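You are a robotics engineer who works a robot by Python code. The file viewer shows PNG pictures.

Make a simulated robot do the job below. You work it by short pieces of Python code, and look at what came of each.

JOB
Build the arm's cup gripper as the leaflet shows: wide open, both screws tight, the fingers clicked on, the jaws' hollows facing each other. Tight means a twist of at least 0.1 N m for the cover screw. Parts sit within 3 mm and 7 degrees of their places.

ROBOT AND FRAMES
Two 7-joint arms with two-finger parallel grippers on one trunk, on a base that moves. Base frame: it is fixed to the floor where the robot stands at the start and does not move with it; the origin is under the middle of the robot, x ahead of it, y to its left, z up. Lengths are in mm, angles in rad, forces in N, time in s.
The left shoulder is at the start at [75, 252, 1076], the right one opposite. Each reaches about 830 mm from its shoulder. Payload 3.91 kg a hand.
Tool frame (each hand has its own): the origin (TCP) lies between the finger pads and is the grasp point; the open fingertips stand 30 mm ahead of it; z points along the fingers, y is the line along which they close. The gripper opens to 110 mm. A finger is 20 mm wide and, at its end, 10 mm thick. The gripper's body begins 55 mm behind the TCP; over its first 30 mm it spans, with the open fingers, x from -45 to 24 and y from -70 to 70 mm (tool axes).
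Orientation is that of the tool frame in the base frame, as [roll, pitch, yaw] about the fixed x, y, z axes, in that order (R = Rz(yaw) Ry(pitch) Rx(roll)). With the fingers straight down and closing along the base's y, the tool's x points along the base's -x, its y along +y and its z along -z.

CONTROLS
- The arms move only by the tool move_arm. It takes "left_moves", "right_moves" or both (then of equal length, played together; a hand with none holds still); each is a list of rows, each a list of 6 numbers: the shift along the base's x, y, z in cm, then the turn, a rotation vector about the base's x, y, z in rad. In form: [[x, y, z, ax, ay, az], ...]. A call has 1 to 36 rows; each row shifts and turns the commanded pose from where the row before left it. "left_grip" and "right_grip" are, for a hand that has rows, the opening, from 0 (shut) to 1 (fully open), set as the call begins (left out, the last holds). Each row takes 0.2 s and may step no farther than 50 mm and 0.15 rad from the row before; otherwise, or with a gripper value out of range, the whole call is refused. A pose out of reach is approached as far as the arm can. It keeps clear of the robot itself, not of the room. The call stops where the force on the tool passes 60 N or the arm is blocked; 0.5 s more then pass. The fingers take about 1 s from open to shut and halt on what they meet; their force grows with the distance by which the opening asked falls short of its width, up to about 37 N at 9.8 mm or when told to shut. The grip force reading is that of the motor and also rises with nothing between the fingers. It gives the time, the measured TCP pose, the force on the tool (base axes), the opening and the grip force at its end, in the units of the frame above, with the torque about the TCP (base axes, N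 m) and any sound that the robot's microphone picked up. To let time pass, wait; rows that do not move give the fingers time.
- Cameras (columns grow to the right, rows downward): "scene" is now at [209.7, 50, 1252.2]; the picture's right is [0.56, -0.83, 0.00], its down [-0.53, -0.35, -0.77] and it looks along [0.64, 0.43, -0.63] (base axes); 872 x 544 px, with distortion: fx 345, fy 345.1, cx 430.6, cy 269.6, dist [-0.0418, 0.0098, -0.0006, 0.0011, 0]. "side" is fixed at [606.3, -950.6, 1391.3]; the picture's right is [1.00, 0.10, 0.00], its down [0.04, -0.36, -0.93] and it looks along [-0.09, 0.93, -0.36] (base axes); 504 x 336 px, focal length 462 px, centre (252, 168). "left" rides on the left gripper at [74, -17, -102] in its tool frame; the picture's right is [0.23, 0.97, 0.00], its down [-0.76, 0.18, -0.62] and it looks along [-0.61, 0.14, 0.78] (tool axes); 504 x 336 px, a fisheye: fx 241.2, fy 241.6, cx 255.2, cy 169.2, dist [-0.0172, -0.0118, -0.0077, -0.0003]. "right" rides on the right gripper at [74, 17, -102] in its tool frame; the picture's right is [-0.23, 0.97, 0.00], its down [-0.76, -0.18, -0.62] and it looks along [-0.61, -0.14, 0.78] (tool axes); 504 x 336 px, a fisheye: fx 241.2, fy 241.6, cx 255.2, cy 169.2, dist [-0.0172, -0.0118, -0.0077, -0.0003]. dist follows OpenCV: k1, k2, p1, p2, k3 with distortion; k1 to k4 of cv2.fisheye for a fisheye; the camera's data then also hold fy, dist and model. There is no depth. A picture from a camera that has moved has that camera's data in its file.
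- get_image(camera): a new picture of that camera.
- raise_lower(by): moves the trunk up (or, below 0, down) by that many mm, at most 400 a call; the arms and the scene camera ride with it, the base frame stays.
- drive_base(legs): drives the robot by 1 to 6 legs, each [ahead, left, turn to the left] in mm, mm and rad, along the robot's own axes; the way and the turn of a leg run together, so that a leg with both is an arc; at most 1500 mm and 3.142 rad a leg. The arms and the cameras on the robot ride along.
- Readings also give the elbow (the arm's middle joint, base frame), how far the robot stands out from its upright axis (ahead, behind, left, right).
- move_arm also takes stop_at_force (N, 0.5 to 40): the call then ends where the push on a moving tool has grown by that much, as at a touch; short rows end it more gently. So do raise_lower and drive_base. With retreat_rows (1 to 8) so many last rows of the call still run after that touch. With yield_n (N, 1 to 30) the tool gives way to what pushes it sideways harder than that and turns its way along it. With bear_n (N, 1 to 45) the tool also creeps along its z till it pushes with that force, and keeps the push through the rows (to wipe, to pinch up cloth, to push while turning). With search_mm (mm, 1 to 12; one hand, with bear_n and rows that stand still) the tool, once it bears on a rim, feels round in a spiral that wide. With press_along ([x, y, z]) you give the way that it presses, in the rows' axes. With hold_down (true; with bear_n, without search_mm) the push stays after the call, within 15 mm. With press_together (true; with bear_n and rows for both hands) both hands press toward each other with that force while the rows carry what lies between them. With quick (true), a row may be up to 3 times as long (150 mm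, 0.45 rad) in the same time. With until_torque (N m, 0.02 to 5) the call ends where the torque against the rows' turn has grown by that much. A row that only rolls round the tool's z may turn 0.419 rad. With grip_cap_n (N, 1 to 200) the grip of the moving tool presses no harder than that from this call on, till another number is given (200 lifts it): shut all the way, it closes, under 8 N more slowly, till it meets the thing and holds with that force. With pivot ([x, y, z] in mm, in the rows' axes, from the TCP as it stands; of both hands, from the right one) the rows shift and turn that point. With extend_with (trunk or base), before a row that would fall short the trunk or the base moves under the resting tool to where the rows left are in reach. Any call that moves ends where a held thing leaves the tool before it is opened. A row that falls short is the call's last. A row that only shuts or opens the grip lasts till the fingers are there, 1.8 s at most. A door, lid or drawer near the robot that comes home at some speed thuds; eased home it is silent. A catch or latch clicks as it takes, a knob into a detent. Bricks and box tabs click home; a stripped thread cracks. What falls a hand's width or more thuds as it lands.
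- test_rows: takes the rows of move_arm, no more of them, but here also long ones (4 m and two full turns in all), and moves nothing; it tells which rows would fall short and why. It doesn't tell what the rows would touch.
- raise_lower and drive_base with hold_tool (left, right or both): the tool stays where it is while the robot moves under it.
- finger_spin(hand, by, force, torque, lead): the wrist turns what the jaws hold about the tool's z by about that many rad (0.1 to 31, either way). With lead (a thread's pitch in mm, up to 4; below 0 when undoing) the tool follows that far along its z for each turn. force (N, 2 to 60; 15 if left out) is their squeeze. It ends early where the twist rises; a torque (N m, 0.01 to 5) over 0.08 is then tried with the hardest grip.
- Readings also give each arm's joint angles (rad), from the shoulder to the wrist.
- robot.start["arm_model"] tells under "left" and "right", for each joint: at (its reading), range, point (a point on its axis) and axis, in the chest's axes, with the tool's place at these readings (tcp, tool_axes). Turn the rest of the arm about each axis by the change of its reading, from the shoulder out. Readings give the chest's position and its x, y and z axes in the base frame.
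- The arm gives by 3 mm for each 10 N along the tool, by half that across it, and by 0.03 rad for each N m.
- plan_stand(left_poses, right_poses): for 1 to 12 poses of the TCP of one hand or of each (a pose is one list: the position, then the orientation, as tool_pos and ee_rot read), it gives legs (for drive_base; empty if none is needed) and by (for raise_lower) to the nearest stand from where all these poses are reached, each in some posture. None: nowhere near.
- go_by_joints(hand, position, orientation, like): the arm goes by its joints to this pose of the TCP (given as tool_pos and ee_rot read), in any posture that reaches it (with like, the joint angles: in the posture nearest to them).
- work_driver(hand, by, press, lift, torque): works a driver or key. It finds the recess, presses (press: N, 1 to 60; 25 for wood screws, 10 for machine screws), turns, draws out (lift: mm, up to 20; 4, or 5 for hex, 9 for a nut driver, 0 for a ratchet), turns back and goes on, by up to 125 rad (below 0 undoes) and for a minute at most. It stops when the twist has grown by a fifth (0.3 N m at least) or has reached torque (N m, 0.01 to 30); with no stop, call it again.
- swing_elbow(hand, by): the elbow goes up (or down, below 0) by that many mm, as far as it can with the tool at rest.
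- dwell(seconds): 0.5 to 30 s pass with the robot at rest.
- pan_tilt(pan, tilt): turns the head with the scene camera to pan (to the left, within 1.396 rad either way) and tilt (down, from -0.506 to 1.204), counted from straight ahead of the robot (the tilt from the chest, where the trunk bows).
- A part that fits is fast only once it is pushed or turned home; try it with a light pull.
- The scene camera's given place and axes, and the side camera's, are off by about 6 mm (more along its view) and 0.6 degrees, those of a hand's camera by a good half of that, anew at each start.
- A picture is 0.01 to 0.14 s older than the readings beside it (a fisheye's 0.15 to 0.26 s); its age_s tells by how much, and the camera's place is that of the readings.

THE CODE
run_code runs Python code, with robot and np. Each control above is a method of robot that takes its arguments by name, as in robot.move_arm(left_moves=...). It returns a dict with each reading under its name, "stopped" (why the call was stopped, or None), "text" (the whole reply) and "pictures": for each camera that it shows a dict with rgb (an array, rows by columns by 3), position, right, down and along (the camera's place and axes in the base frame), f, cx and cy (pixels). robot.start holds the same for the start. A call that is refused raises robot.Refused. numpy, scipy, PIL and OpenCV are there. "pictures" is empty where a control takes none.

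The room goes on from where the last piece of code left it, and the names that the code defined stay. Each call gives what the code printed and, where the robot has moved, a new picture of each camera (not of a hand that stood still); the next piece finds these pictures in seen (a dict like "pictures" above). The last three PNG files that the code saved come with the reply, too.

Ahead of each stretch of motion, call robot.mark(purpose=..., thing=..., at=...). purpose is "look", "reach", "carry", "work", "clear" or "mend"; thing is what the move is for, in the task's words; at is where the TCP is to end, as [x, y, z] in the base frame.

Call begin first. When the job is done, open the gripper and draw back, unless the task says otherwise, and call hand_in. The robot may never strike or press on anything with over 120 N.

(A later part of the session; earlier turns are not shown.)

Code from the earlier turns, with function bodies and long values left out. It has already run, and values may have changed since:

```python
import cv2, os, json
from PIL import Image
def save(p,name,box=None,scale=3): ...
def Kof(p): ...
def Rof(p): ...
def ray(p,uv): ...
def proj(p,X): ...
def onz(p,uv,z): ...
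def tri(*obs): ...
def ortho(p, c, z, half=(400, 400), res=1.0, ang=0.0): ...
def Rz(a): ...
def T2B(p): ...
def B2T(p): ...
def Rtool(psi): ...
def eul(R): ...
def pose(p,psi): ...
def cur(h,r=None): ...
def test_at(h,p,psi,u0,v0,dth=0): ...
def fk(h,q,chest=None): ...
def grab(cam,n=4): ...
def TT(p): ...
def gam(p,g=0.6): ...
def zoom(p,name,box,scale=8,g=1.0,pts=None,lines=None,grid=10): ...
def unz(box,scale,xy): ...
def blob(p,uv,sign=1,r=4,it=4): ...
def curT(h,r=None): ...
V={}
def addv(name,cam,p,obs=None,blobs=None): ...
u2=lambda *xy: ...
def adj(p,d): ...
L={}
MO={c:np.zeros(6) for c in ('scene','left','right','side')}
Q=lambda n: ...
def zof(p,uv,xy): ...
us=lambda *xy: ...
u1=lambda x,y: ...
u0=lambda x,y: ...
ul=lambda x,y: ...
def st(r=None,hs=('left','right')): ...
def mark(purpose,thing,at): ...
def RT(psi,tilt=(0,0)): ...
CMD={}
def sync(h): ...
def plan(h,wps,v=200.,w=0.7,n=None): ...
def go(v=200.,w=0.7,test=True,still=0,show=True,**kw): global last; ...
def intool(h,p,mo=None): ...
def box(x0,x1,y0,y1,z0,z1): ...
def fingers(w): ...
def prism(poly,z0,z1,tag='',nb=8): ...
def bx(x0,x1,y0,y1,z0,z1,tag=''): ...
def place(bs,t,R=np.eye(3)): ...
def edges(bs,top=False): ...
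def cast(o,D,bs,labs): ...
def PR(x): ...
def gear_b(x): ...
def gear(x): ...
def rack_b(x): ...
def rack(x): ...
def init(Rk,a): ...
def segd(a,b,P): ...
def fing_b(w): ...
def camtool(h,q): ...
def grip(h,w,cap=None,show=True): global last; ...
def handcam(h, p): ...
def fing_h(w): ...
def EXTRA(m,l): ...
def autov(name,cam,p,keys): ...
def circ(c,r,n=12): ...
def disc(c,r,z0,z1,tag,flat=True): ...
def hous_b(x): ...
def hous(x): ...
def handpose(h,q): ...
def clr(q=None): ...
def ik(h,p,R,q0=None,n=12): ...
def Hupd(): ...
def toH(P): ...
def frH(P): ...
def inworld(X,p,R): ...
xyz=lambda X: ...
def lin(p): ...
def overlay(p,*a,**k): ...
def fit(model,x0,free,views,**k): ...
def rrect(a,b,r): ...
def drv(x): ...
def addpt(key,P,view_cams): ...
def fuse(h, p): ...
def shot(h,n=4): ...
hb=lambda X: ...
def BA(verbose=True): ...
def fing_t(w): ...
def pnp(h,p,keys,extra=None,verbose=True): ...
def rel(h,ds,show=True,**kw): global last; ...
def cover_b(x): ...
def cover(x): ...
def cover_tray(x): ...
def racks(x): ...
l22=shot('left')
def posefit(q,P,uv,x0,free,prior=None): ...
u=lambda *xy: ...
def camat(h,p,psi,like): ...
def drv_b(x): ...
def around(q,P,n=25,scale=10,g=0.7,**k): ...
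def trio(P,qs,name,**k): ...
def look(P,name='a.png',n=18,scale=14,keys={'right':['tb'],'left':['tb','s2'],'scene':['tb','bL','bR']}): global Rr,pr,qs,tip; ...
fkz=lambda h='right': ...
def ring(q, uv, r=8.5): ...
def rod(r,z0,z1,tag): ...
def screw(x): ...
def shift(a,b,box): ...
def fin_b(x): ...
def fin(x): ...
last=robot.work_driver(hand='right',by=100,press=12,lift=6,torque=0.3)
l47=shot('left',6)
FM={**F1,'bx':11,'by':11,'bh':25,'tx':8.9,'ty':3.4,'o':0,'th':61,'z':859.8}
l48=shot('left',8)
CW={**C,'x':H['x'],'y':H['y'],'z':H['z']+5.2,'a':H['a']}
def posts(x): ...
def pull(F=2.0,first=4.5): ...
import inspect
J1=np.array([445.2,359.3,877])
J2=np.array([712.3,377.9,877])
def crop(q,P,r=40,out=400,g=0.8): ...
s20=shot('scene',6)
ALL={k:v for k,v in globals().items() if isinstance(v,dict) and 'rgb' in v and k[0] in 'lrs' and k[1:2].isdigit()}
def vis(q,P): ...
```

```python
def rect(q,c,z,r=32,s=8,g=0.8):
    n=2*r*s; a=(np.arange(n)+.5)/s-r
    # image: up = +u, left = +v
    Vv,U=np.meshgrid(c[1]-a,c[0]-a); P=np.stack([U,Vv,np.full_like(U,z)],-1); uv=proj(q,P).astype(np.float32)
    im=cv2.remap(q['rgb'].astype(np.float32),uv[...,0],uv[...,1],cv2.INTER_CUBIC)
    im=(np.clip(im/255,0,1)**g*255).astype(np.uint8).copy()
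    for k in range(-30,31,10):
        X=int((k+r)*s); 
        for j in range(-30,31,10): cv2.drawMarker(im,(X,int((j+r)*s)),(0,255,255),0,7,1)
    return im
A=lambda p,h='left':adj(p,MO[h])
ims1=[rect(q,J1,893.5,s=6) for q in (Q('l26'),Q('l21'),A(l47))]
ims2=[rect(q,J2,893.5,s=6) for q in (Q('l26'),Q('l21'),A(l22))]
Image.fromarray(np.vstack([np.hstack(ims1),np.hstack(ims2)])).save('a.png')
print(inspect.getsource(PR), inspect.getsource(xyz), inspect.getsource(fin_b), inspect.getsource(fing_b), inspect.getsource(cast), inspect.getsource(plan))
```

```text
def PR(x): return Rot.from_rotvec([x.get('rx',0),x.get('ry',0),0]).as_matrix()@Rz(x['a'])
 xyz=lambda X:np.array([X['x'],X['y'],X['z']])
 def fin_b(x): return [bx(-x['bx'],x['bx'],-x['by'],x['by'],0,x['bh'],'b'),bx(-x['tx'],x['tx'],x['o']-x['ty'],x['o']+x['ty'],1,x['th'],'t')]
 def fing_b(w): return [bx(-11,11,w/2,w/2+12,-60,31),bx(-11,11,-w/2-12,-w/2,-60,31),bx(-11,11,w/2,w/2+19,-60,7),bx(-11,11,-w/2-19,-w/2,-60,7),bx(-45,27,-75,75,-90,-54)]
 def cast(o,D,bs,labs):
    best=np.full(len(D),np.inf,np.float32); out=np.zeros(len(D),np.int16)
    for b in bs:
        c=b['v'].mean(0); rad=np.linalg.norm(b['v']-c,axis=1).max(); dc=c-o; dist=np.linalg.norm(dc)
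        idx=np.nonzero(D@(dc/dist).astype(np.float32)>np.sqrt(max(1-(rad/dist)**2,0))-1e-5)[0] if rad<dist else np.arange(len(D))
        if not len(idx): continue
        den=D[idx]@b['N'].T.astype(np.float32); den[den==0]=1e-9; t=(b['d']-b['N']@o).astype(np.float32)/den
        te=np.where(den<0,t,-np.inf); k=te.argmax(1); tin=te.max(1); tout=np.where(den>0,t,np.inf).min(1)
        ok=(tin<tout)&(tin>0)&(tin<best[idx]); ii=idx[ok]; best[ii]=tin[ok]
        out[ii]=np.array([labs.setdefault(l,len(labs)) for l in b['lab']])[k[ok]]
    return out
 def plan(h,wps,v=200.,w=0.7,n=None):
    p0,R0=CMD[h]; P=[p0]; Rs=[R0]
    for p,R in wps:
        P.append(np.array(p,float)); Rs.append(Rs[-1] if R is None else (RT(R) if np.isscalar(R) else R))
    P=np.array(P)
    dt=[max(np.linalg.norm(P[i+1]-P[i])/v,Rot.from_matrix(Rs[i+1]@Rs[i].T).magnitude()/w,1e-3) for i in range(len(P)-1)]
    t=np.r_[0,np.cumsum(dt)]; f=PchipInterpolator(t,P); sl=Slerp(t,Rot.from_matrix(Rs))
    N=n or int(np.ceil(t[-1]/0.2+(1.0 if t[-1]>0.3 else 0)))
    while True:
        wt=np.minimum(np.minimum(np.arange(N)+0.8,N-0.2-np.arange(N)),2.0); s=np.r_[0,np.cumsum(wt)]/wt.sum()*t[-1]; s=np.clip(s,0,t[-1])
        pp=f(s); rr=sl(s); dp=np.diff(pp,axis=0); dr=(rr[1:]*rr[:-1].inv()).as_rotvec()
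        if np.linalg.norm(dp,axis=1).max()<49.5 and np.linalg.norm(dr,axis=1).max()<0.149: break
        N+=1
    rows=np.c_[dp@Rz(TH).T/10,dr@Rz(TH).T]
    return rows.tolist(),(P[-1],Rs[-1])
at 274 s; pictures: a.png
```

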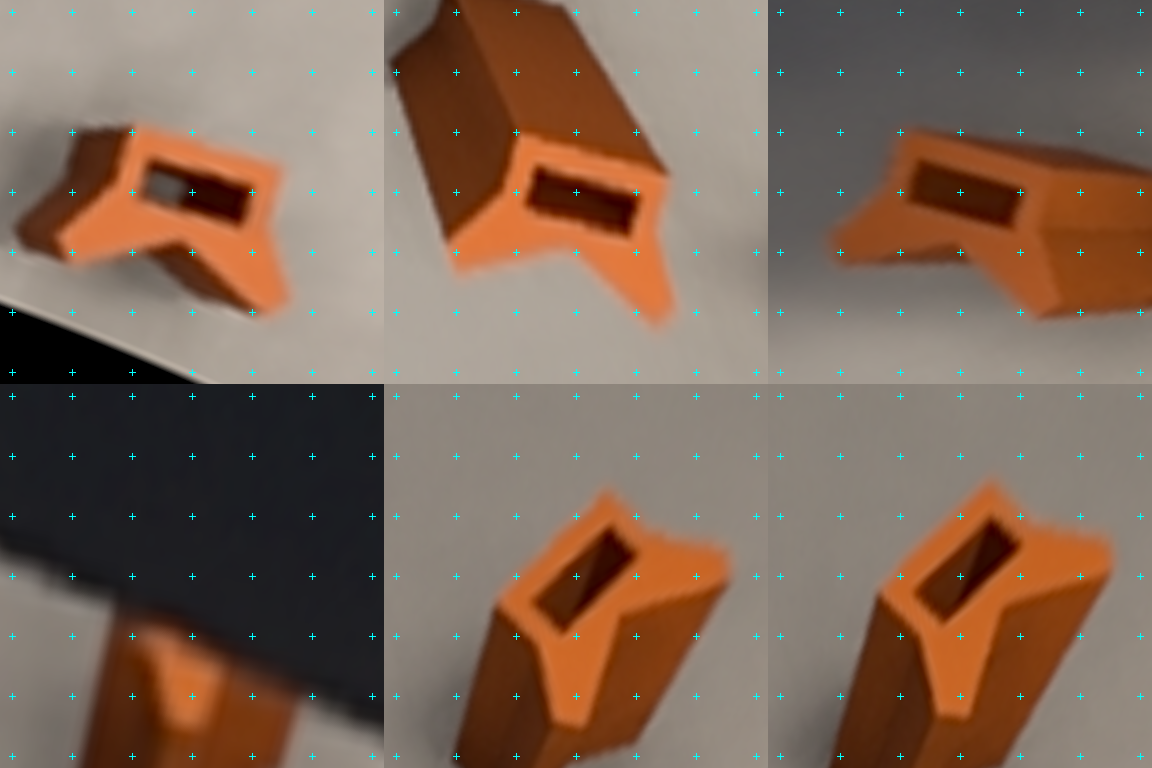

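```python
def jaw_b(x):
    sx,sy,ox,oy,h=x['sx'],x['sy'],x['ox'],x['oy'],x['h']
    B=[bx(-ox,ox,-oy,-sy,0,h,'j'),bx(-ox,ox,sy,x['ap'],0,h,'j'),bx(-ox,-sx,-oy,x['ap'],0,h,'j'),bx(sx,ox,-oy,x['ap'],0,h,'j')]
    # inner faces get own labels
    for b,l in zip(B,('js2','js6','js0','js4')): b['lab']=[('i'+k if k==l else k) for k in b['lab']]
    for s in (1,-1):
        w=prism([(0,x['ap']),(s*x['w1'],x['y1']),(s*x['w2'],x['y2']),(s*ox,x['y3']),(s*sx,sy+0.5)],0,h,'j',nb=16)
        w['lab']=w['lab'][:2]+['w%d_%d'%(s,i) for i in range(5)]
        B.append(w)
    return B
def jaw(x): return place(jaw_b(x),xyz(x),PR(x))
JM=dict(sx=9.3,sy=3.6,ox=13,oy=7,h=34,ap=8,w1=17,y1=17.5,w2=19.5,y2=13,y3=3.5,z=859.8)
J1f={**JM,'x':445.2,'y':358.5,'a':2.885-np.pi/2}
J2f={**JM,'x':712,'y':376.5,'a':-2.356-np.pi/2}
sh=['sx','sy','ox','oy','h','ap','w1','y1','w2','y2','y3']
R_=[]
for nm,q,X in (('a',Q('l21'),J1f),('b',A(l22),J1f),('c',Q('l26'),J1f),('d',A(l47),J1f),('e',Q('l21'),J2f),('f',A(l22),J2f)):
    X=fit(jaw,X,['x','y','a'],[(q,0.6,None)])
    X=fit(jaw,X,['x','y','a']+sh,[(q,0.6,None)],name=nm+'.png' if nm in 'bcf' else None,prior={k:(JM[k],1.5) for k in sh})
    R_.append(X)
```

```text
rms 13.0 it 4  x=444.44(0.04) y=358.25(0.04) a=1.297(0.003)
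rms 8.4 it 9  x=446.22(0.07) y=359.52(0.04) a=1.303(0.002) sx=9.23(0.05) sy=3.77(0.03) ox=12.86(0.04) oy=7.78(0.06) h=36.30(0.06) ap=8.33(0.14) w1=17.51(0.09) y1=17.12(0.10) w2=19.80(0.06) y2=13.01(0.09) y3=1.78(0.16)
rms 14.0 it 6  x=444.11(0.04) y=358.27(0.04) a=1.298(0.003)
rms 8.3 it 9  x=446.18(0.07) y=359.77(0.04) a=1.302(0.002) sx=9.27(0.04) sy=3.82(0.04) ox=12.93(0.04) oy=8.11(0.06) h=36.18(0.05) ap=8.42(0.11) w1=17.94(0.09) y1=16.94(0.10) w2=20.00(0.06) y2=13.14(0.10) y3=1.43(0.14)
rms 13.0 it 4  x=445.35(0.04) y=358.84(0.05) a=1.305(0.003)
rms 9.7 it 6  x=445.08(0.04) y=359.05(0.08) a=1.302(0.002) sx=9.41(0.06) sy=3.76(0.04) ox=13.06(0.07) oy=8.27(0.08) h=34.82(0.18) ap=8.11(0.12) w1=16.80(0.18) y1=16.72(0.09) w2=19.97(0.15) y2=12.87(0.27) y3=2.06(0.14)
rms 4.2 it 4  x=445.04(0.04) y=358.19(0.05) a=1.305(0.003)
rms 3.1 it 5  x=444.65(0.04) y=356.20(0.10) a=1.297(0.002) sx=9.21(0.06) sy=3.73(0.04) ox=12.72(0.08) oy=7.75(0.06) h=36.26(0.12) ap=8.00(0.12) w1=16.78(0.12) y1=16.78(0.07) w2=19.72(0.12) y2=12.67(0.17) y3=2.37(0.19)
rms 8.1 it 4  x=711.41(0.03) y=376.71(0.03) a=-3.938(0.002)
rms 4.4 it 8  x=709.28(0.06) y=377.24(0.03) a=-3.930(0.001) sx=9.27(0.03) sy=3.80(0.02) ox=12.90(0.03) oy=8.13(0.04) h=36.23(0.06) ap=8.14(0.06) w1=17.01(0.07) y1=16.76(0.04) w2=19.69(0.06) y2=12.65(0.08) y3=2.37(0.07)
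rms 8.0 it 4  x=712.92(0.03) y=377.03(0.03) a=-3.937(0.002)
rms 4.4 it 8  x=710.44(0.05) y=377.73(0.03) a=-3.933(0.001) sx=9.30(0.03) sy=3.74(0.02) ox=12.91(0.03) oy=8.01(0.04) h=36.17(0.04) ap=7.92(0.07) w1=16.71(0.07) y1=16.97(0.04) w2=19.87(0.05) y2=13.16(0.07) y3=2.38(0.07)
at 274 s; pictures: b.png, c.png, f.png
```

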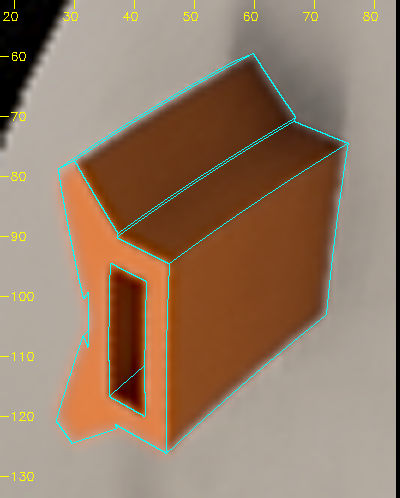

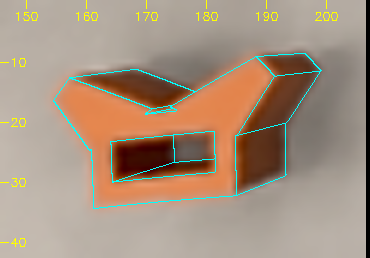

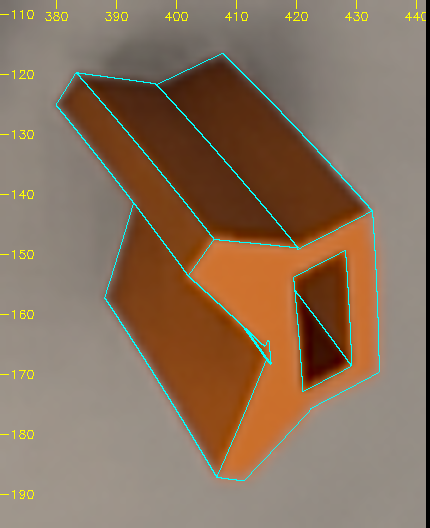

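```python
JM.update(sx=9.3,sy=3.78,ox=12.92,oy=8.0,h=36,ap=8.1,w1=17,y1=16.9,w2=19.85,y2=12.9,y3=2.2)
for nm,q,X in (('a',Q('l21'),J1f),('b',A(l22),J1f),('c',Q('l26'),J1f),('d',A(l47),J1f),('d',A(l48),J1f),('s',Q('s1'),J1f),('s',Q('s6'),J1f),('e',Q('l21'),J2f),('f',A(l22),J2f),('s',Q('s1'),J2f),('l',Q('l1'),J2f)):
    X=fit(jaw,{**X,**JM},['x','y','a'],[(q,0.6,None)])
BLc,BRc,TLc,TRc=[np.array(p,float) for p in ((582,162,860),(638,-254,860),(722,185,1122),(780,-235,1122))]
def leaf(q,u0=0,u1=1,v0=0,v1=1,W=1200):
    Hh=int(W*(v1-v0)*297/((u1-u0)*420)); a,b=np.meshgrid(np.linspace(u0,u1,W),np.linspace(v0,v1,Hh)); a=a[...,None];b=b[...,None]
    P=(TLc*(1-a)+TRc*a)*(1-b)+(BLc*(1-a)+BRc*a)*b; uv=proj(q,P).astype(np.float32)
    return np.clip(cv2.remap(q['rgb'].astype(np.float32),uv[...,0],uv[...,1],cv2.INTER_CUBIC),0,255).astype(np.uint8)
P7=(TLc*.37+TRc*.63)*.4+(BLc*.37+BRc*.63)*.6
c=sorted([(np.linalg.norm(P7-q['position'])/q['f'],k) for k,q in ALL.items() if vis(q,P7)]); print(c[:12])
Image.fromarray(leaf(Q('s1'))).save('a.png')
ims=[leaf(ALL[k],0.25,0.8,0.42,0.8,W=420) for d,k in c[:9]]
Image.fromarray(np.vstack([np.hstack(ims[i:i+3]) for i in (0,3,6)])).save('b.png')
```

```text
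rms 8.6 it 4  x=445.87(0.03) y=359.37(0.02) a=1.302(0.002)
rms 8.5 it 4  x=446.09(0.02) y=359.63(0.02) a=1.303(0.002)
rms 9.9 it 4  x=445.20(0.03) y=359.46(0.04) a=1.301(0.002)
rms 3.2 it 4  x=444.64(0.03) y=356.53(0.04) a=1.301(0.002)
rms 3.5 it 4  x=445.03(0.03) y=358.35(0.06) a=1.301(0.003)
rms 2.2 it 4  x=444.42(0.03) y=358.44(0.05) a=1.298(0.002)
rms 5.9 it 4  x=444.45(0.04) y=358.55(0.04) a=1.305(0.003)
rms 4.5 it 4  x=709.54(0.02) y=377.17(0.02) a=-3.930(0.001)
rms 4.5 it 4  x=710.63(0.02) y=377.63(0.02) a=-3.931(0.001)
rms 10.1 it 5  x=708.62(0.15) y=375.22(0.13) a=-3.955(0.009)
rms 6.4 it 6  x=708.64(0.32) y=376.34(0.22) a=-3.898(0.013)
[(np.float64(1.3317333495843662), 'l39'), (np.float64(1.3328510950750418), 'l37'), (np.float64(1.3329947497575), 'l38'), (np.float64(1.3381753326344537), 'l35'), (np.float64(1.340315362265649), 'l36'), (np.float64(1.3730333295718806), 'l34'), (np.float64(1.3768021784594975), 'r9'), (np.float64(1.3923414663325804), 'l19'), (np.float64(1.3926712046006429), 'l20'), (np.float64(1.4021108447880397), 'l15'), (np.float64(1.4029270862004382), 'l16'), (np.float64(1.405749342742478), 'r8')]
at 274 s; pictures: a.png, b.png
```

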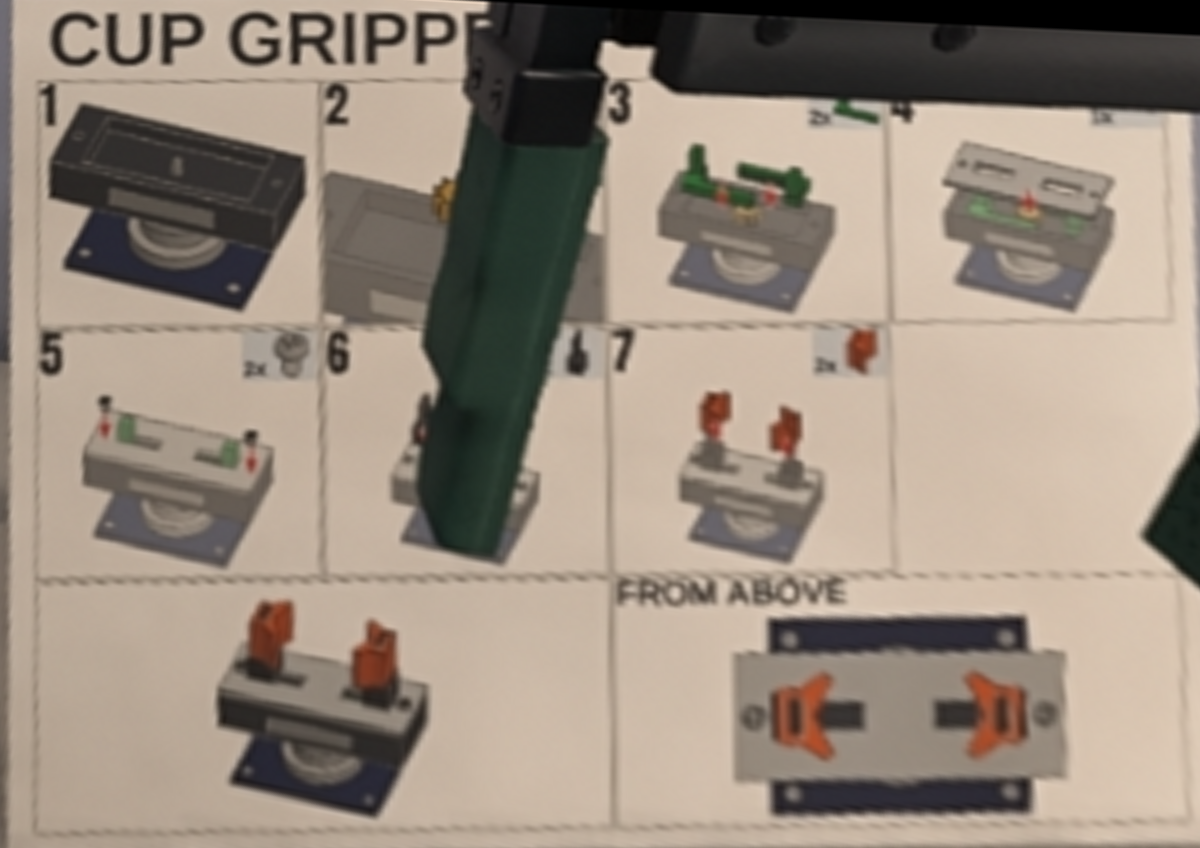

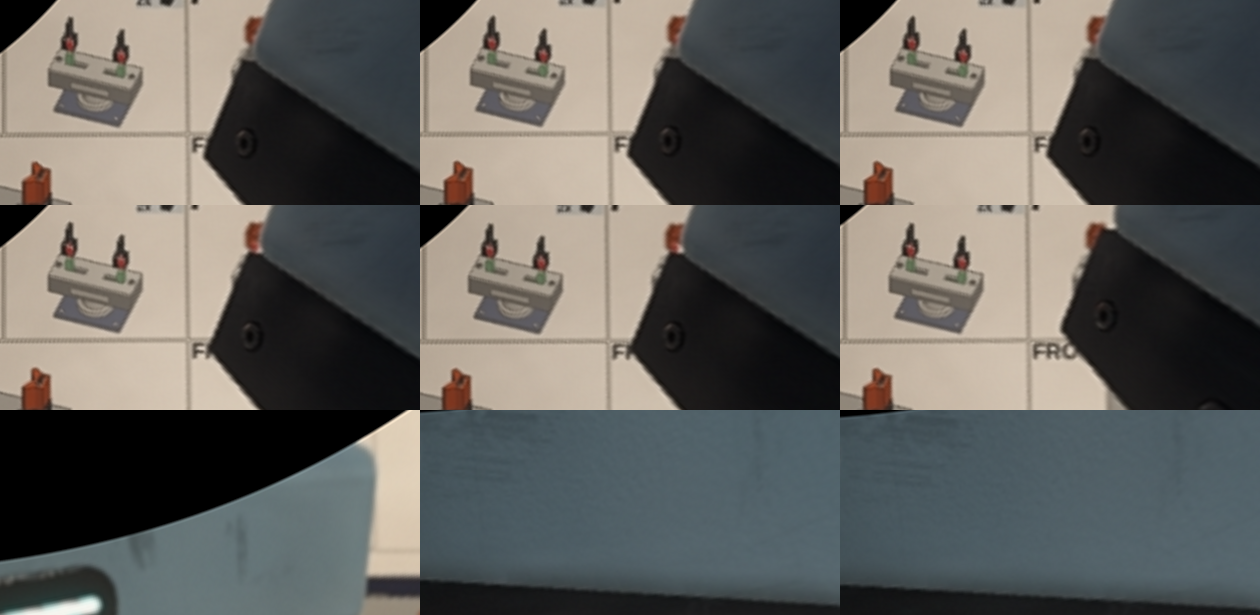

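```python
J1f={**JM,'x':445.2,'y':358.7,'a':1.302}; J2f={**JM,'x':709.6,'y':376.8,'a':2.352}
gc=lambda X: xyz(X)+PR(X)@[0,2.7,0]
mark('clear','second finger',(448.6,136,1042))
rel('left',[(0,0,-1.0)],show=False)
grip('left',36)
p=curT('left')[0]; print(p,CMD['left'][0])
CMD['left']=(p,CMD['left'][1])
g=gc(J1f)
mark('reach','first jaw',(g[0],g[1],898))
go(left=[((p[0],p[1],1040),None),((446,225,1050),0.55),((g[0],g[1]-6,992),1.28),((g[0],g[1],938),1.302)],still=2)
l57=shot('left',6); s21=shot('scene',6)
```

```text
left p [450.  135.1 998.7] rpy [-0.002  0.004  0.008] F [-0.4  0.5  0.3] T [ 0.    0.02 -0.02] w 36.3 gf 0.0 elb [ 430.  443. 1204.] q [1.95, 0.166, -1.628, 1.785, 1.593, -1.51, 1.609]
  > left_mean force: [-0.32, -0.03, -0.44]
  > right_mean force: [-0.02, 0.0, 0.17]
  > left joints allow a turn about the tool's z of: [4.538, -1.396]
[450.004 135.083 998.7  ] [ 448.185  134.194 1004.1  ]
left p [440.9 357.  935.4] rpy [-0.004 -0.001  1.305] F [-0.5 -0.3 -0.1] T [ 0.04 -0.01  0.01] w 36.3 gf 0.0 elb [ 335.  644. 1180.] q [1.869, 0.84, -1.749, 2.157, 1.419, -1.412, 2.621]
  > left_mean force: [-0.03, 0.43, -0.17]
  > right_mean force: [-0.13, 0.1, -0.11]
  > left joints allow a turn about the tool's z of: [5.585, -0.349]
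at 278 s; pictures: scene, left, side
```

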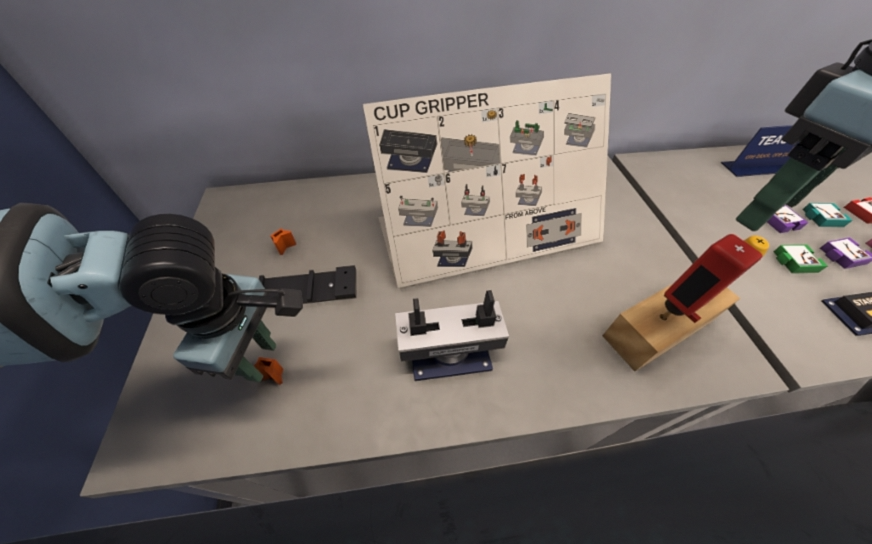

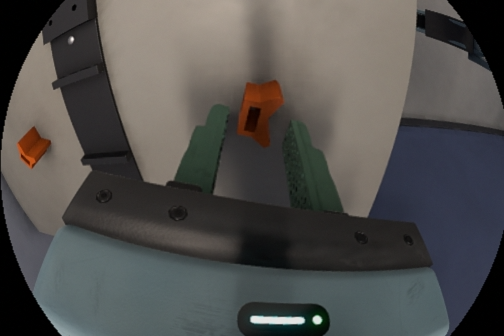

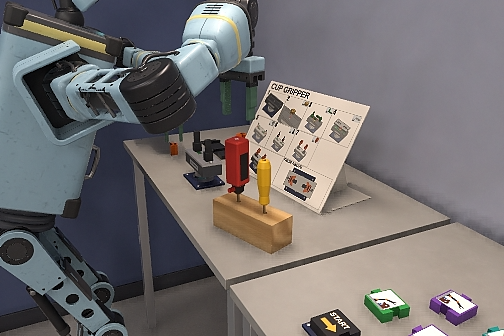

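```python
q=A(l57)
X=fit(jaw,J1f,['x','y','a'],[(q,0.6,None)],name='a.png'); 
X3=fit(jaw,X,['x','y','a','z'],[(q,0.6,None)])
p,R=handpose('left',q); print('hand',p.round(1),curT('left')[0].round(1),fkz('left'))
print('grip centre in hand',(R.T@(gc(X)-p)).round(1),(R.T@(gc(X3)-p)).round(1), gc(X)-p)
X2=fit(jaw,J2f,['x','y','a'],[(q,0.6,None)])
qs=pnp('scene',s21,['bL','bR'])
FR={**FM,'x':450,'y':39.6,'z':940.5,'a':0.008}; FLf={**FM,'x':449.2,'y':134.2,'z':940.5,'a':0.008}
overlay(qs,fin(FR)+fin(FLf),(385,280,520,370),8,0.7,'b.png');
```

```text
rms 4.8 it 6  x=444.43(0.04) y=356.81(0.05) a=1.306(0.004)
rms 4.8 it 4  x=444.42(0.04) y=356.58(0.12) a=1.305(0.004) z=860.25(0.23)
hand [441.4 357.3 935.3] [440.9 357.  935.4] [441.42 358.01 935.63]
grip centre in hand [  0.2  -0.  -75.5] [ -0.   -0.1 -75. ] [  0.437   0.219 -75.481]
rms 7.0 it 4  x=707.32(0.08) y=374.88(0.07) a=2.353(0.005)
pnp [ 0.  -0.1  0. ] max res 0.1
at 278 s; pictures: a.png, b.png
```

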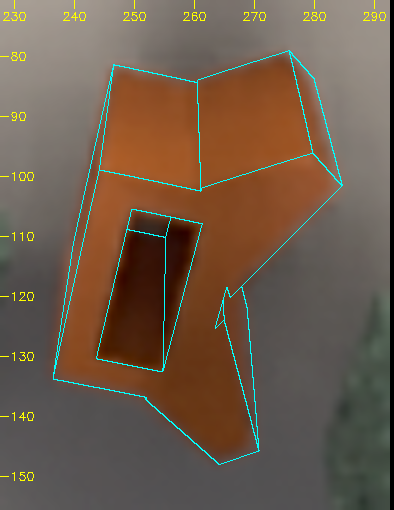

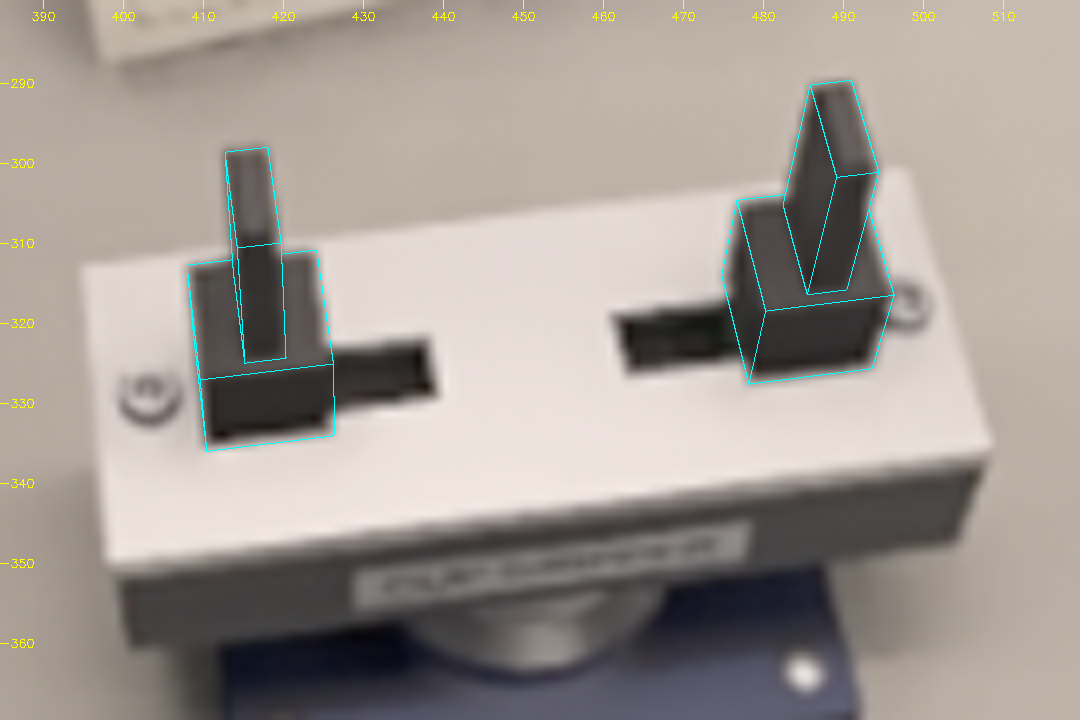

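```python
FR=fit(fin,FR,['x','y'],[(qs,0.6,None)]); FLf=fit(fin,FLf,['x','y'],[(qs,0.6,None)])
p=curT('left')[0]; CMD['left']=(p,CMD['left'][1])
go(left=[((p[0]+0.3,p[1]+0.2,898),None)],v=100)
grip('left',0)
l58=shot('left',6)
hc=handcam('left',l58)
zt=handpose('left',A(l58))[0][2]; print(zt,fkz('left'))
JH={**JM,'x':0,'y':-2.7,'z':859.8-zt,'a':0}
JH=fit(jaw,JH,['x','y','a'],[(hc,0.6,fing_h(last['left_width']))],name='a.png')
JH2=fit(jaw,JH,['x','y','a','z'],[(hc,0.6,fing_h(last['left_width']))])
```

```text
rms 36.0 it 5  x=449.56(0.17) y=39.78(0.12)
rms 39.3 it 4  x=449.58(0.18) y=134.15(0.13)
left p [440.  359.  899.2] rpy [-0.004 -0.001  1.305] F [ 0.2  0.6 -0.6] T [-0.01 -0.01  0.01] w 36.3 gf 0.1 elb [ 339.  641. 1159.] q [1.794, 0.827, -1.78, 2.126, 1.332, -1.361, 2.621]
  > left joints allow a turn about the tool's z of: [5.585, -0.349]
left p [440.1 358.4 900.7] rpy [-0.004 -0.001  1.305] F [ 0.5  0.2 -0.4] T [0.   0.02 0.  ] w 20.8 gf 36.6 elb [ 339.  641. 1159.] q [1.796, 0.827, -1.778, 2.128, 1.333, -1.363, 2.621]
  > left_mean force: [0.13, -0.05, -0.27]
  > right_mean force: [-0.36, 0.08, 0.02]
  > left joints allow a turn about the tool's z of: [5.585, -0.349]
899.9903296019047 [441.07 357.3  900.56]
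rms 2.7 it 4  x=1.15(0.03) y=-3.30(0.05) a=0.012(0.003)
rms 2.7 it 4  x=1.08(0.09) y=-3.27(0.06) a=0.016(0.003) z=-40.06(0.16)
at 280 s; pictures: scene, left, side, a.png
```

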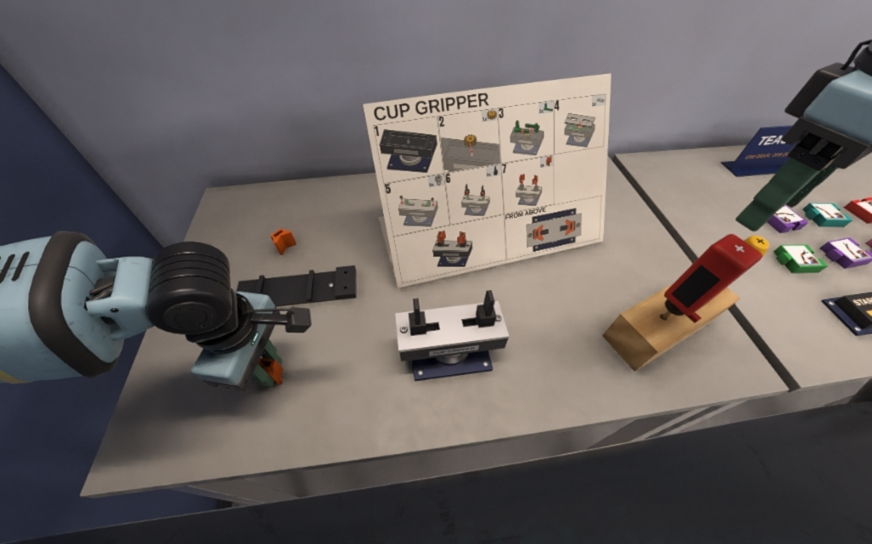

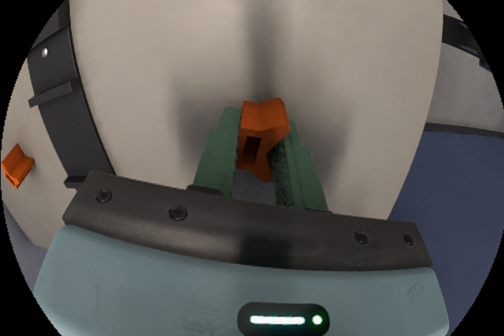

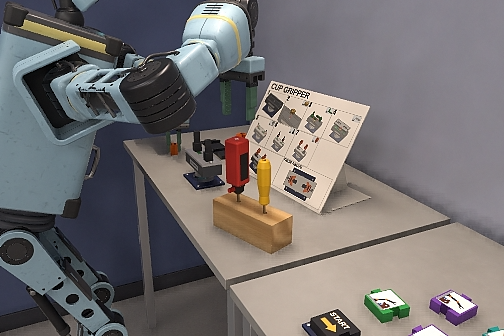

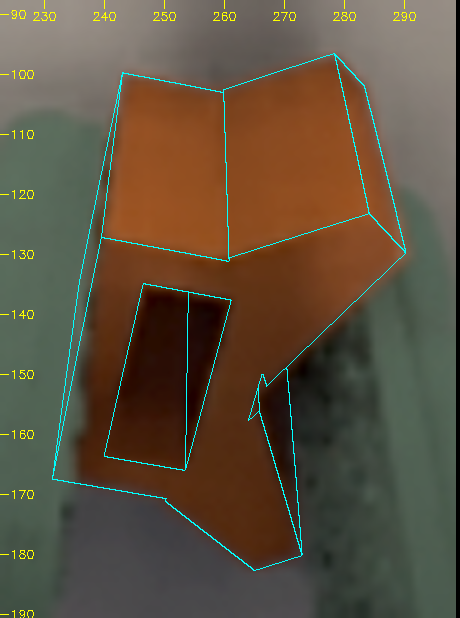

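```python
FR={**FM,'x':450,'y':39.6,'z':940.5,'a':0.008}; FLf={**FM,'x':449.8,'y':134.2,'z':940.5,'a':0.008}
p=curT('left')[0]; CMD['left']=(p,CMD['left'][1])
t=np.array([FR['x']-JH['x'],FR['y']-JH['y']])
mark('carry','first jaw',(t[0],t[1],1005.7))
go(left=[((p[0],p[1]-2,945),None),((444,255,1058),0.7),((448,120,1082),0.1),((t[0],t[1]+1,1075),0.0),((t[0],t[1],1050),0.0)],still=2)
l59=shot('left',6); s22=shot('scene',6)
```

```text
left p [ 450.9   42.3 1049.4] rpy [-0.006  0.002 -0.003] F [-0.2 -0.6 -0.5] T [-0.02  0.    0.  ] w 20.7 gf 36.7 elb [ 423.  349. 1236.] q [2.026, -0.108, -1.56, 1.484, 1.679, -1.574, 1.574]
  > left_mean force: [0.28, 0.11, -0.37]
  > right_mean force: [-0.34, 0.1, 0.05]
  > left joints allow a turn about the tool's z of: [4.538, -1.396]
at 283 s; pictures: scene, left, side
```

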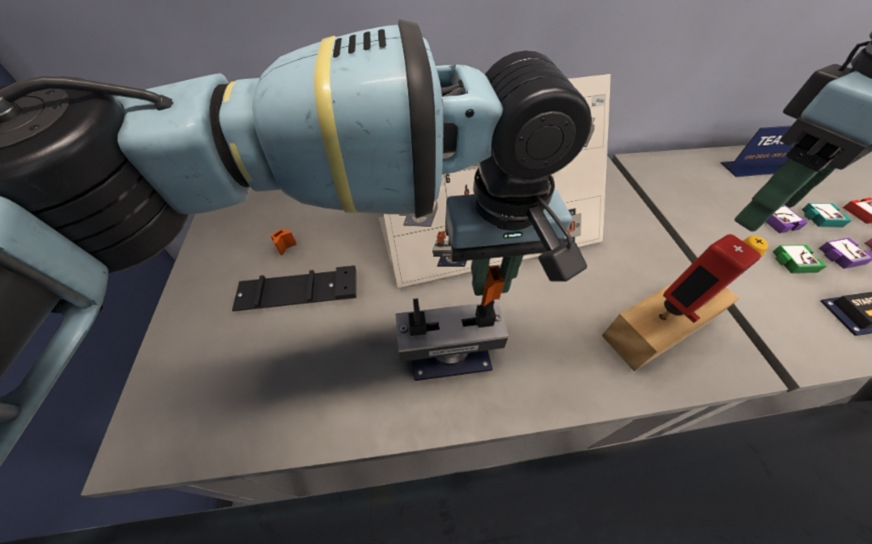

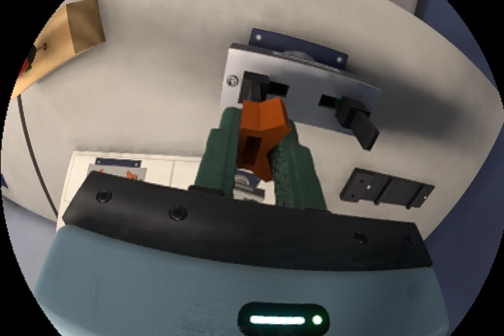

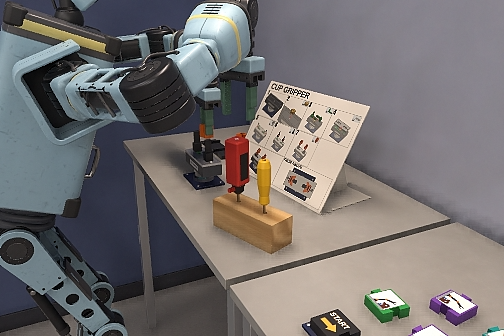

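```python
w=last['left_width']
hc=handcam('left',l59)
JH=fit(jaw,JH,['x','y','a'],[(hc,0.6,fing_h(w))])
q=pnp('left',l59,['bL','bR']); p,R=handpose('left',q); print(p.round(1),curT('left')[0].round(1),fkz('left'))
JW=inworld(JH,p,R); print('jaw',xyz(JW).round(2),JW['a'],JW['rx'],JW['ry'])
ex=jaw(JW)+place(fing_h(w),p,R)
def fincov(x): return fin(x)+cover(CW)
XR=fit(fin,FR,['x','y'],[(q,0.6,ex)]); XL=fit(fin,FLf,['x','y','a'],[(q,0.6,ex)]); XL2=fit(fin,XL,['x','y','a','rx','ry'],[(q,0.6,ex)]);XL2=fit(fin,XL,['x','y','a','z'],[(q,0.6,ex)])
overlay(q,fin(FR)+jaw(JW)+fin(FLf),(215,55,390,190),7,0.55,'a.png')
qs=pnp('scene',s22,['bL','bR'])
overlay(qs,fin(FR)+jaw(JW),(460,255,525,335),12,0.6,'b.png')
zoom(q,'c.png',(228,62,298,122),14,0.5);
```

```text
rms 14.1 it 4  x=0.83(0.07) y=-3.25(0.08) a=0.007(0.004)
pnp [0.4 0.6 0.4] max res 0.4
[ 450.9   43.  1050.1] [ 450.9   42.3 1049.4] [ 451.59   41.23 1049.6 ]
jaw [ 451.63   39.52 1009.91] 0.004101402634307895 -0.0048277898043144075 0.0009738197572084476
rms 6.4 it 4  x=449.96(0.04) y=39.31(0.03)
rms 6.2 it 4  x=449.78(0.05) y=134.72(0.06) a=0.003(0.010)
Traceback (most recent call last):
  File "code102", line 8, in <module>
    XR=fit(fin,FR,['x','y'],[(q,0.6,ex)]); XL=fit(fin,FLf,['x','y','a'],[(q,0.6,ex)]); XL2=fit(fin,XL,['x','y','a','rx','ry'],[(q,0.6,ex)]);XL2=fit(fin,XL,['x','y','a','z'],[(q,0.6,ex)])
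                                                                                           ~~~^^^^^^^^^^^^^^^^^^^^^^^^^^^^^^^^^^^^^^^^^^^^^
  File "code30", line 7, in fit
    def fit(model,x0,free,views,**k): return _fit0(model,x0,free,[({**lin(p),'rgb0':p['rgb']},b,e) for p,b,e in views],**k)
                                             ~~~~~^^^^^^^^^^^^^^^^^^^^^^^^^^^^^^^^^^^^^^^^^^^^^^^^^^^^^^^^^^^^^^^^^^^^^^^^^
  File "code18", line 67, in fit
    r0=res(x); J=np.stack([(res({**x,k:x[k]+s})-res({**x,k:x[k]-s}))/2 for k,s in zip(free,stp)],1)
                                       ~^^^
KeyError: 'rx'
at 283 s; pictures: none, as the robot has not moved
```

```python
XL2=fit(fin,{**XL,'rx':0,'ry':0},['x','y','a','rx','ry'],[(q,0.6,ex)]);XL2=fit(fin,XL,['x','y','a','z'],[(q,0.6,ex)])
overlay(q,fin(XR)+jaw(JW)+fin(XL),(215,55,390,190),7,0.55,'a.png')
qs=pnp('scene',s22,['bL','bR'])
overlay(qs,fin(XR)+jaw(JW),(460,255,525,335),12,0.6,'b.png')
zoom(q,'c.png',(228,62,298,122),14,0.5);
```

```text
rms 6.5 it 5  x=451.69(0.18) y=136.52(0.21) a=-0.003(0.011) rx=0.030(0.004) ry=-0.035(0.004)
rms 6.2 it 4  x=449.78(0.17) y=134.72(0.21) a=0.003(0.010) z=940.50(0.29)
pnp [-0.  -0.2  0. ] max res 0.2
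at 283 s; pictures: a.png, b.png, c.png
```

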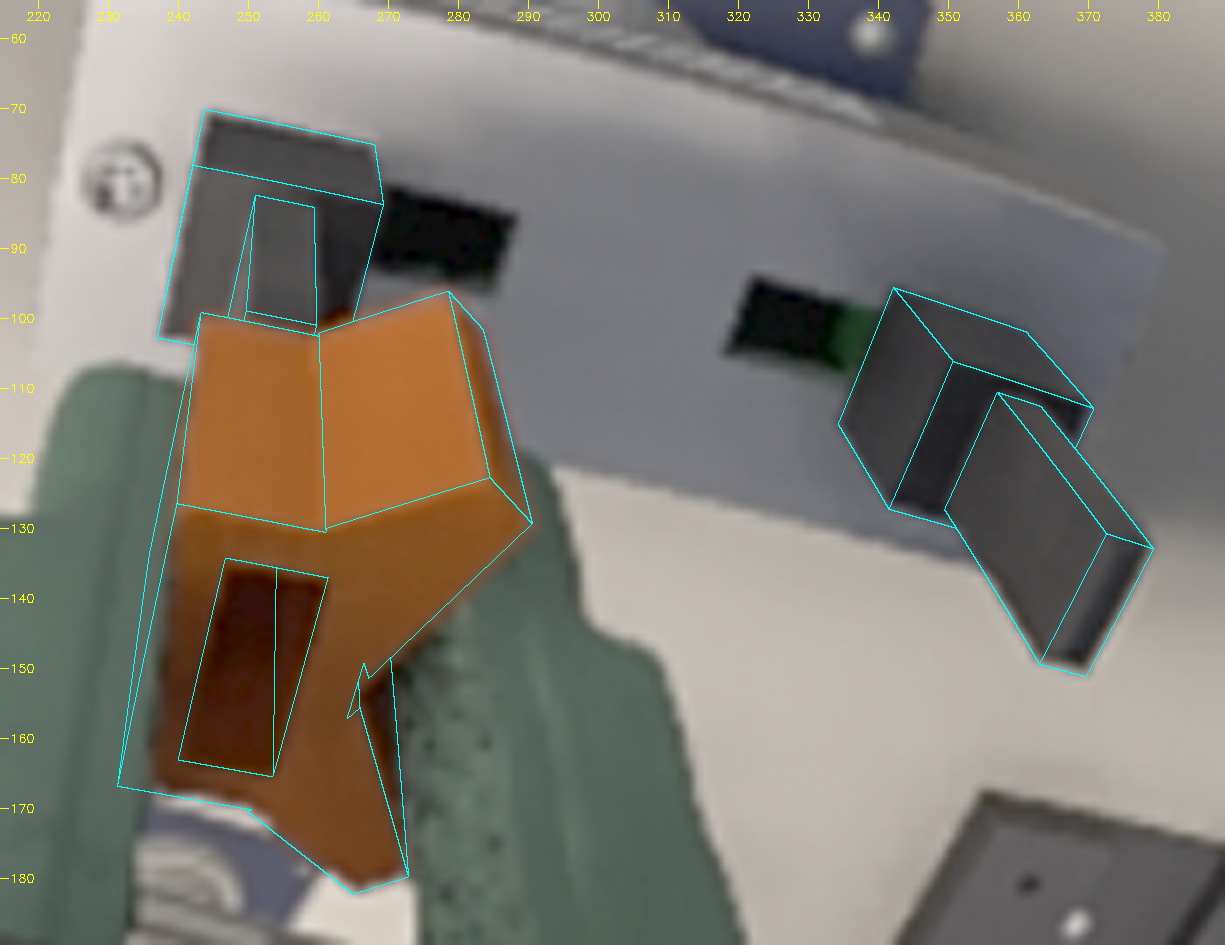

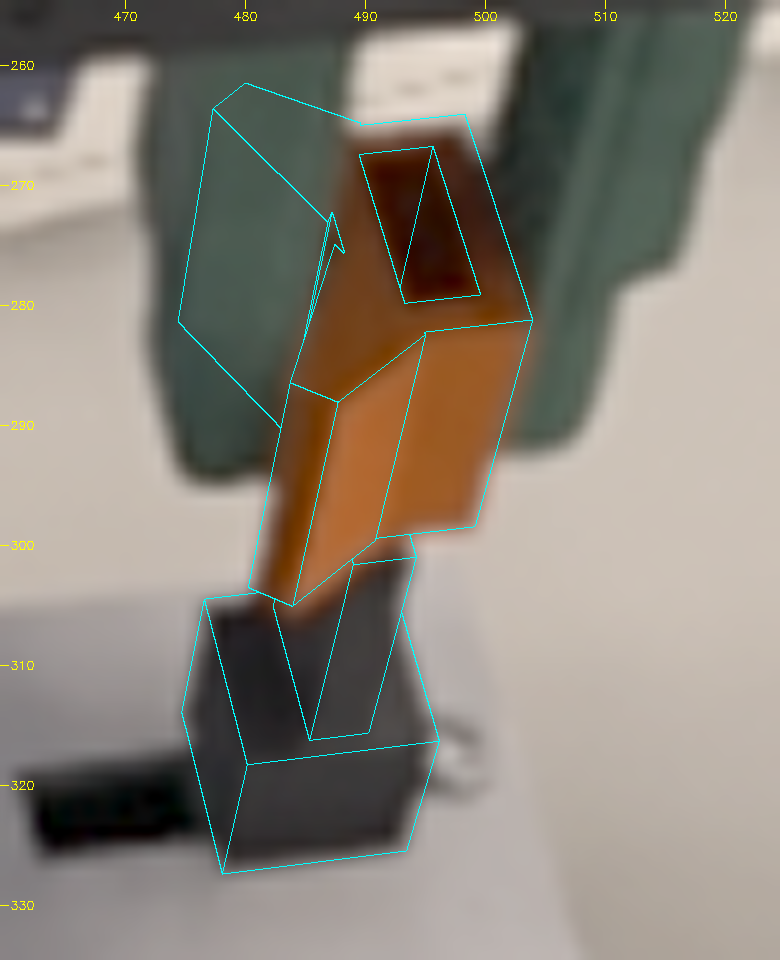

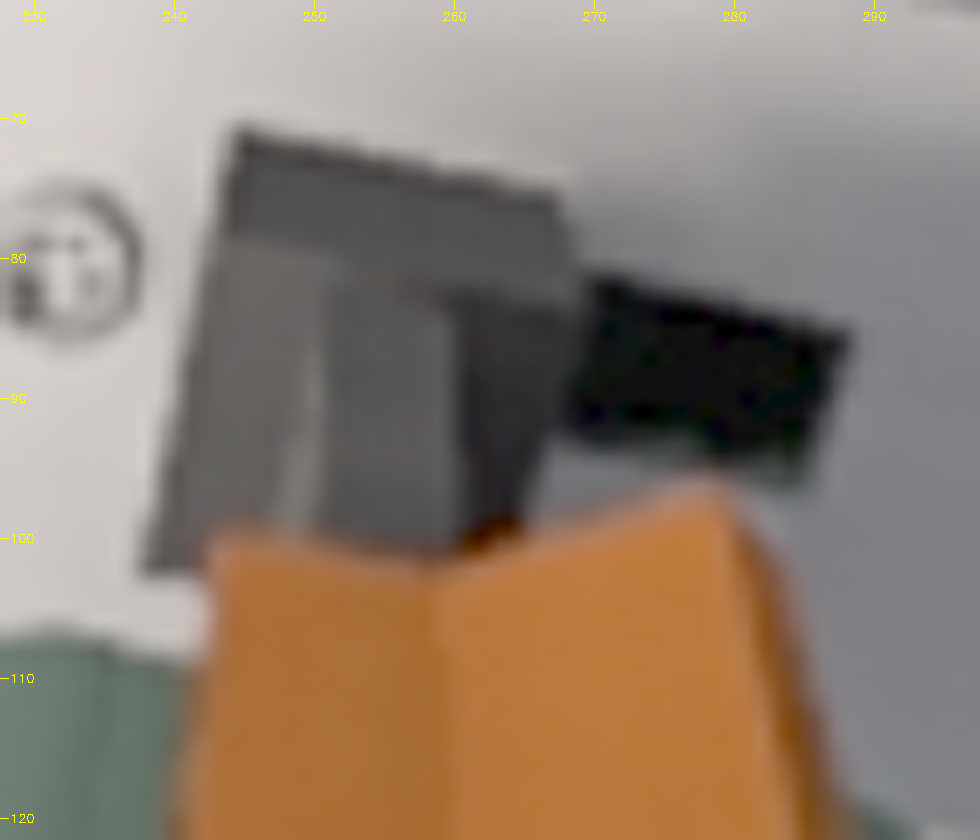

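```python
def meas(F,name=None,JHk=None):
    global JH
    l=shot('left',6); w=last['left_width']
    q=pnp('left',l,['bL','bR']); p,R=handpose('left',q); print('hand',p.round(1),curT('left')[0].round(1),fkz('left'))
    Jn=fit(jaw,JH,['x','y','a'],[(handcam('left',l),0.6,fing_h(w))])
    JW=inworld(JH,p,R); ex=jaw(JW)+place(fing_h(w),p,R)
    X=fit(fin,F,['x','y'],[(q,0.6,ex)])
    print('jaw',xyz(JW).round(2),np.round([JW['a'],JW['rx'],JW['ry']],3),'offset',(xyz(JW)-xyz(X))[:2].round(2))
    if name:
        uv=proj(q,xyz(JW)).astype(int); overlay(q,fin(X)+jaw(JW),(uv[0]-45,uv[1]-50,uv[0]+45,uv[1]+75),7,0.55,name)
    return l,q,JW,X
JH['x']=1.0; JH['y']=-3.28; JH['a']=0.01
p=curT('left')[0]; CMD['left']=(p,CMD['left'][1])
rel('left',[(-0.8,-0.1,-2.2,0.002,0,0.001),(-0.55,-0.05,-2.4,0.002,0,0.001),(0,0,0),(0,0,0)])
l60,q,JW,X=meas(XR,'a.png')
```

```text
left p [ 450.5   43.3 1044.4] rpy [ 0.003  0.    -0.002] F [0.9 0.5 0.1] T [0.05 0.02 0.03] w 20.7 gf 37.5 elb [ 422.  347. 1232.] q [2.021, -0.113, -1.567, 1.484, 1.674, -1.574, 1.578]
  > left_mean force: [0.32, -0.14, -0.34]
  > right_mean force: [-0.14, -0.25, -0.05]
  > left joints allow a turn about the tool's z of: [4.538, -1.396]
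pnp [ 0.2 -0.1 -0.3] max res 0.3
hand [ 449.6   43.  1044.4] [ 450.5   43.3 1044.4] [ 450.53   41.06 1045.19]
rms 14.4 it 4  x=0.93(0.05) y=-3.11(0.07) a=0.008(0.004)
rms 6.2 it 4  x=449.84(0.05) y=39.30(0.04)
jaw [ 450.58   39.84 1004.16] [ 0.008  0.003 -0.   ] offset [0.74 0.55]
at 284 s; pictures: scene, left, side, a.png
```

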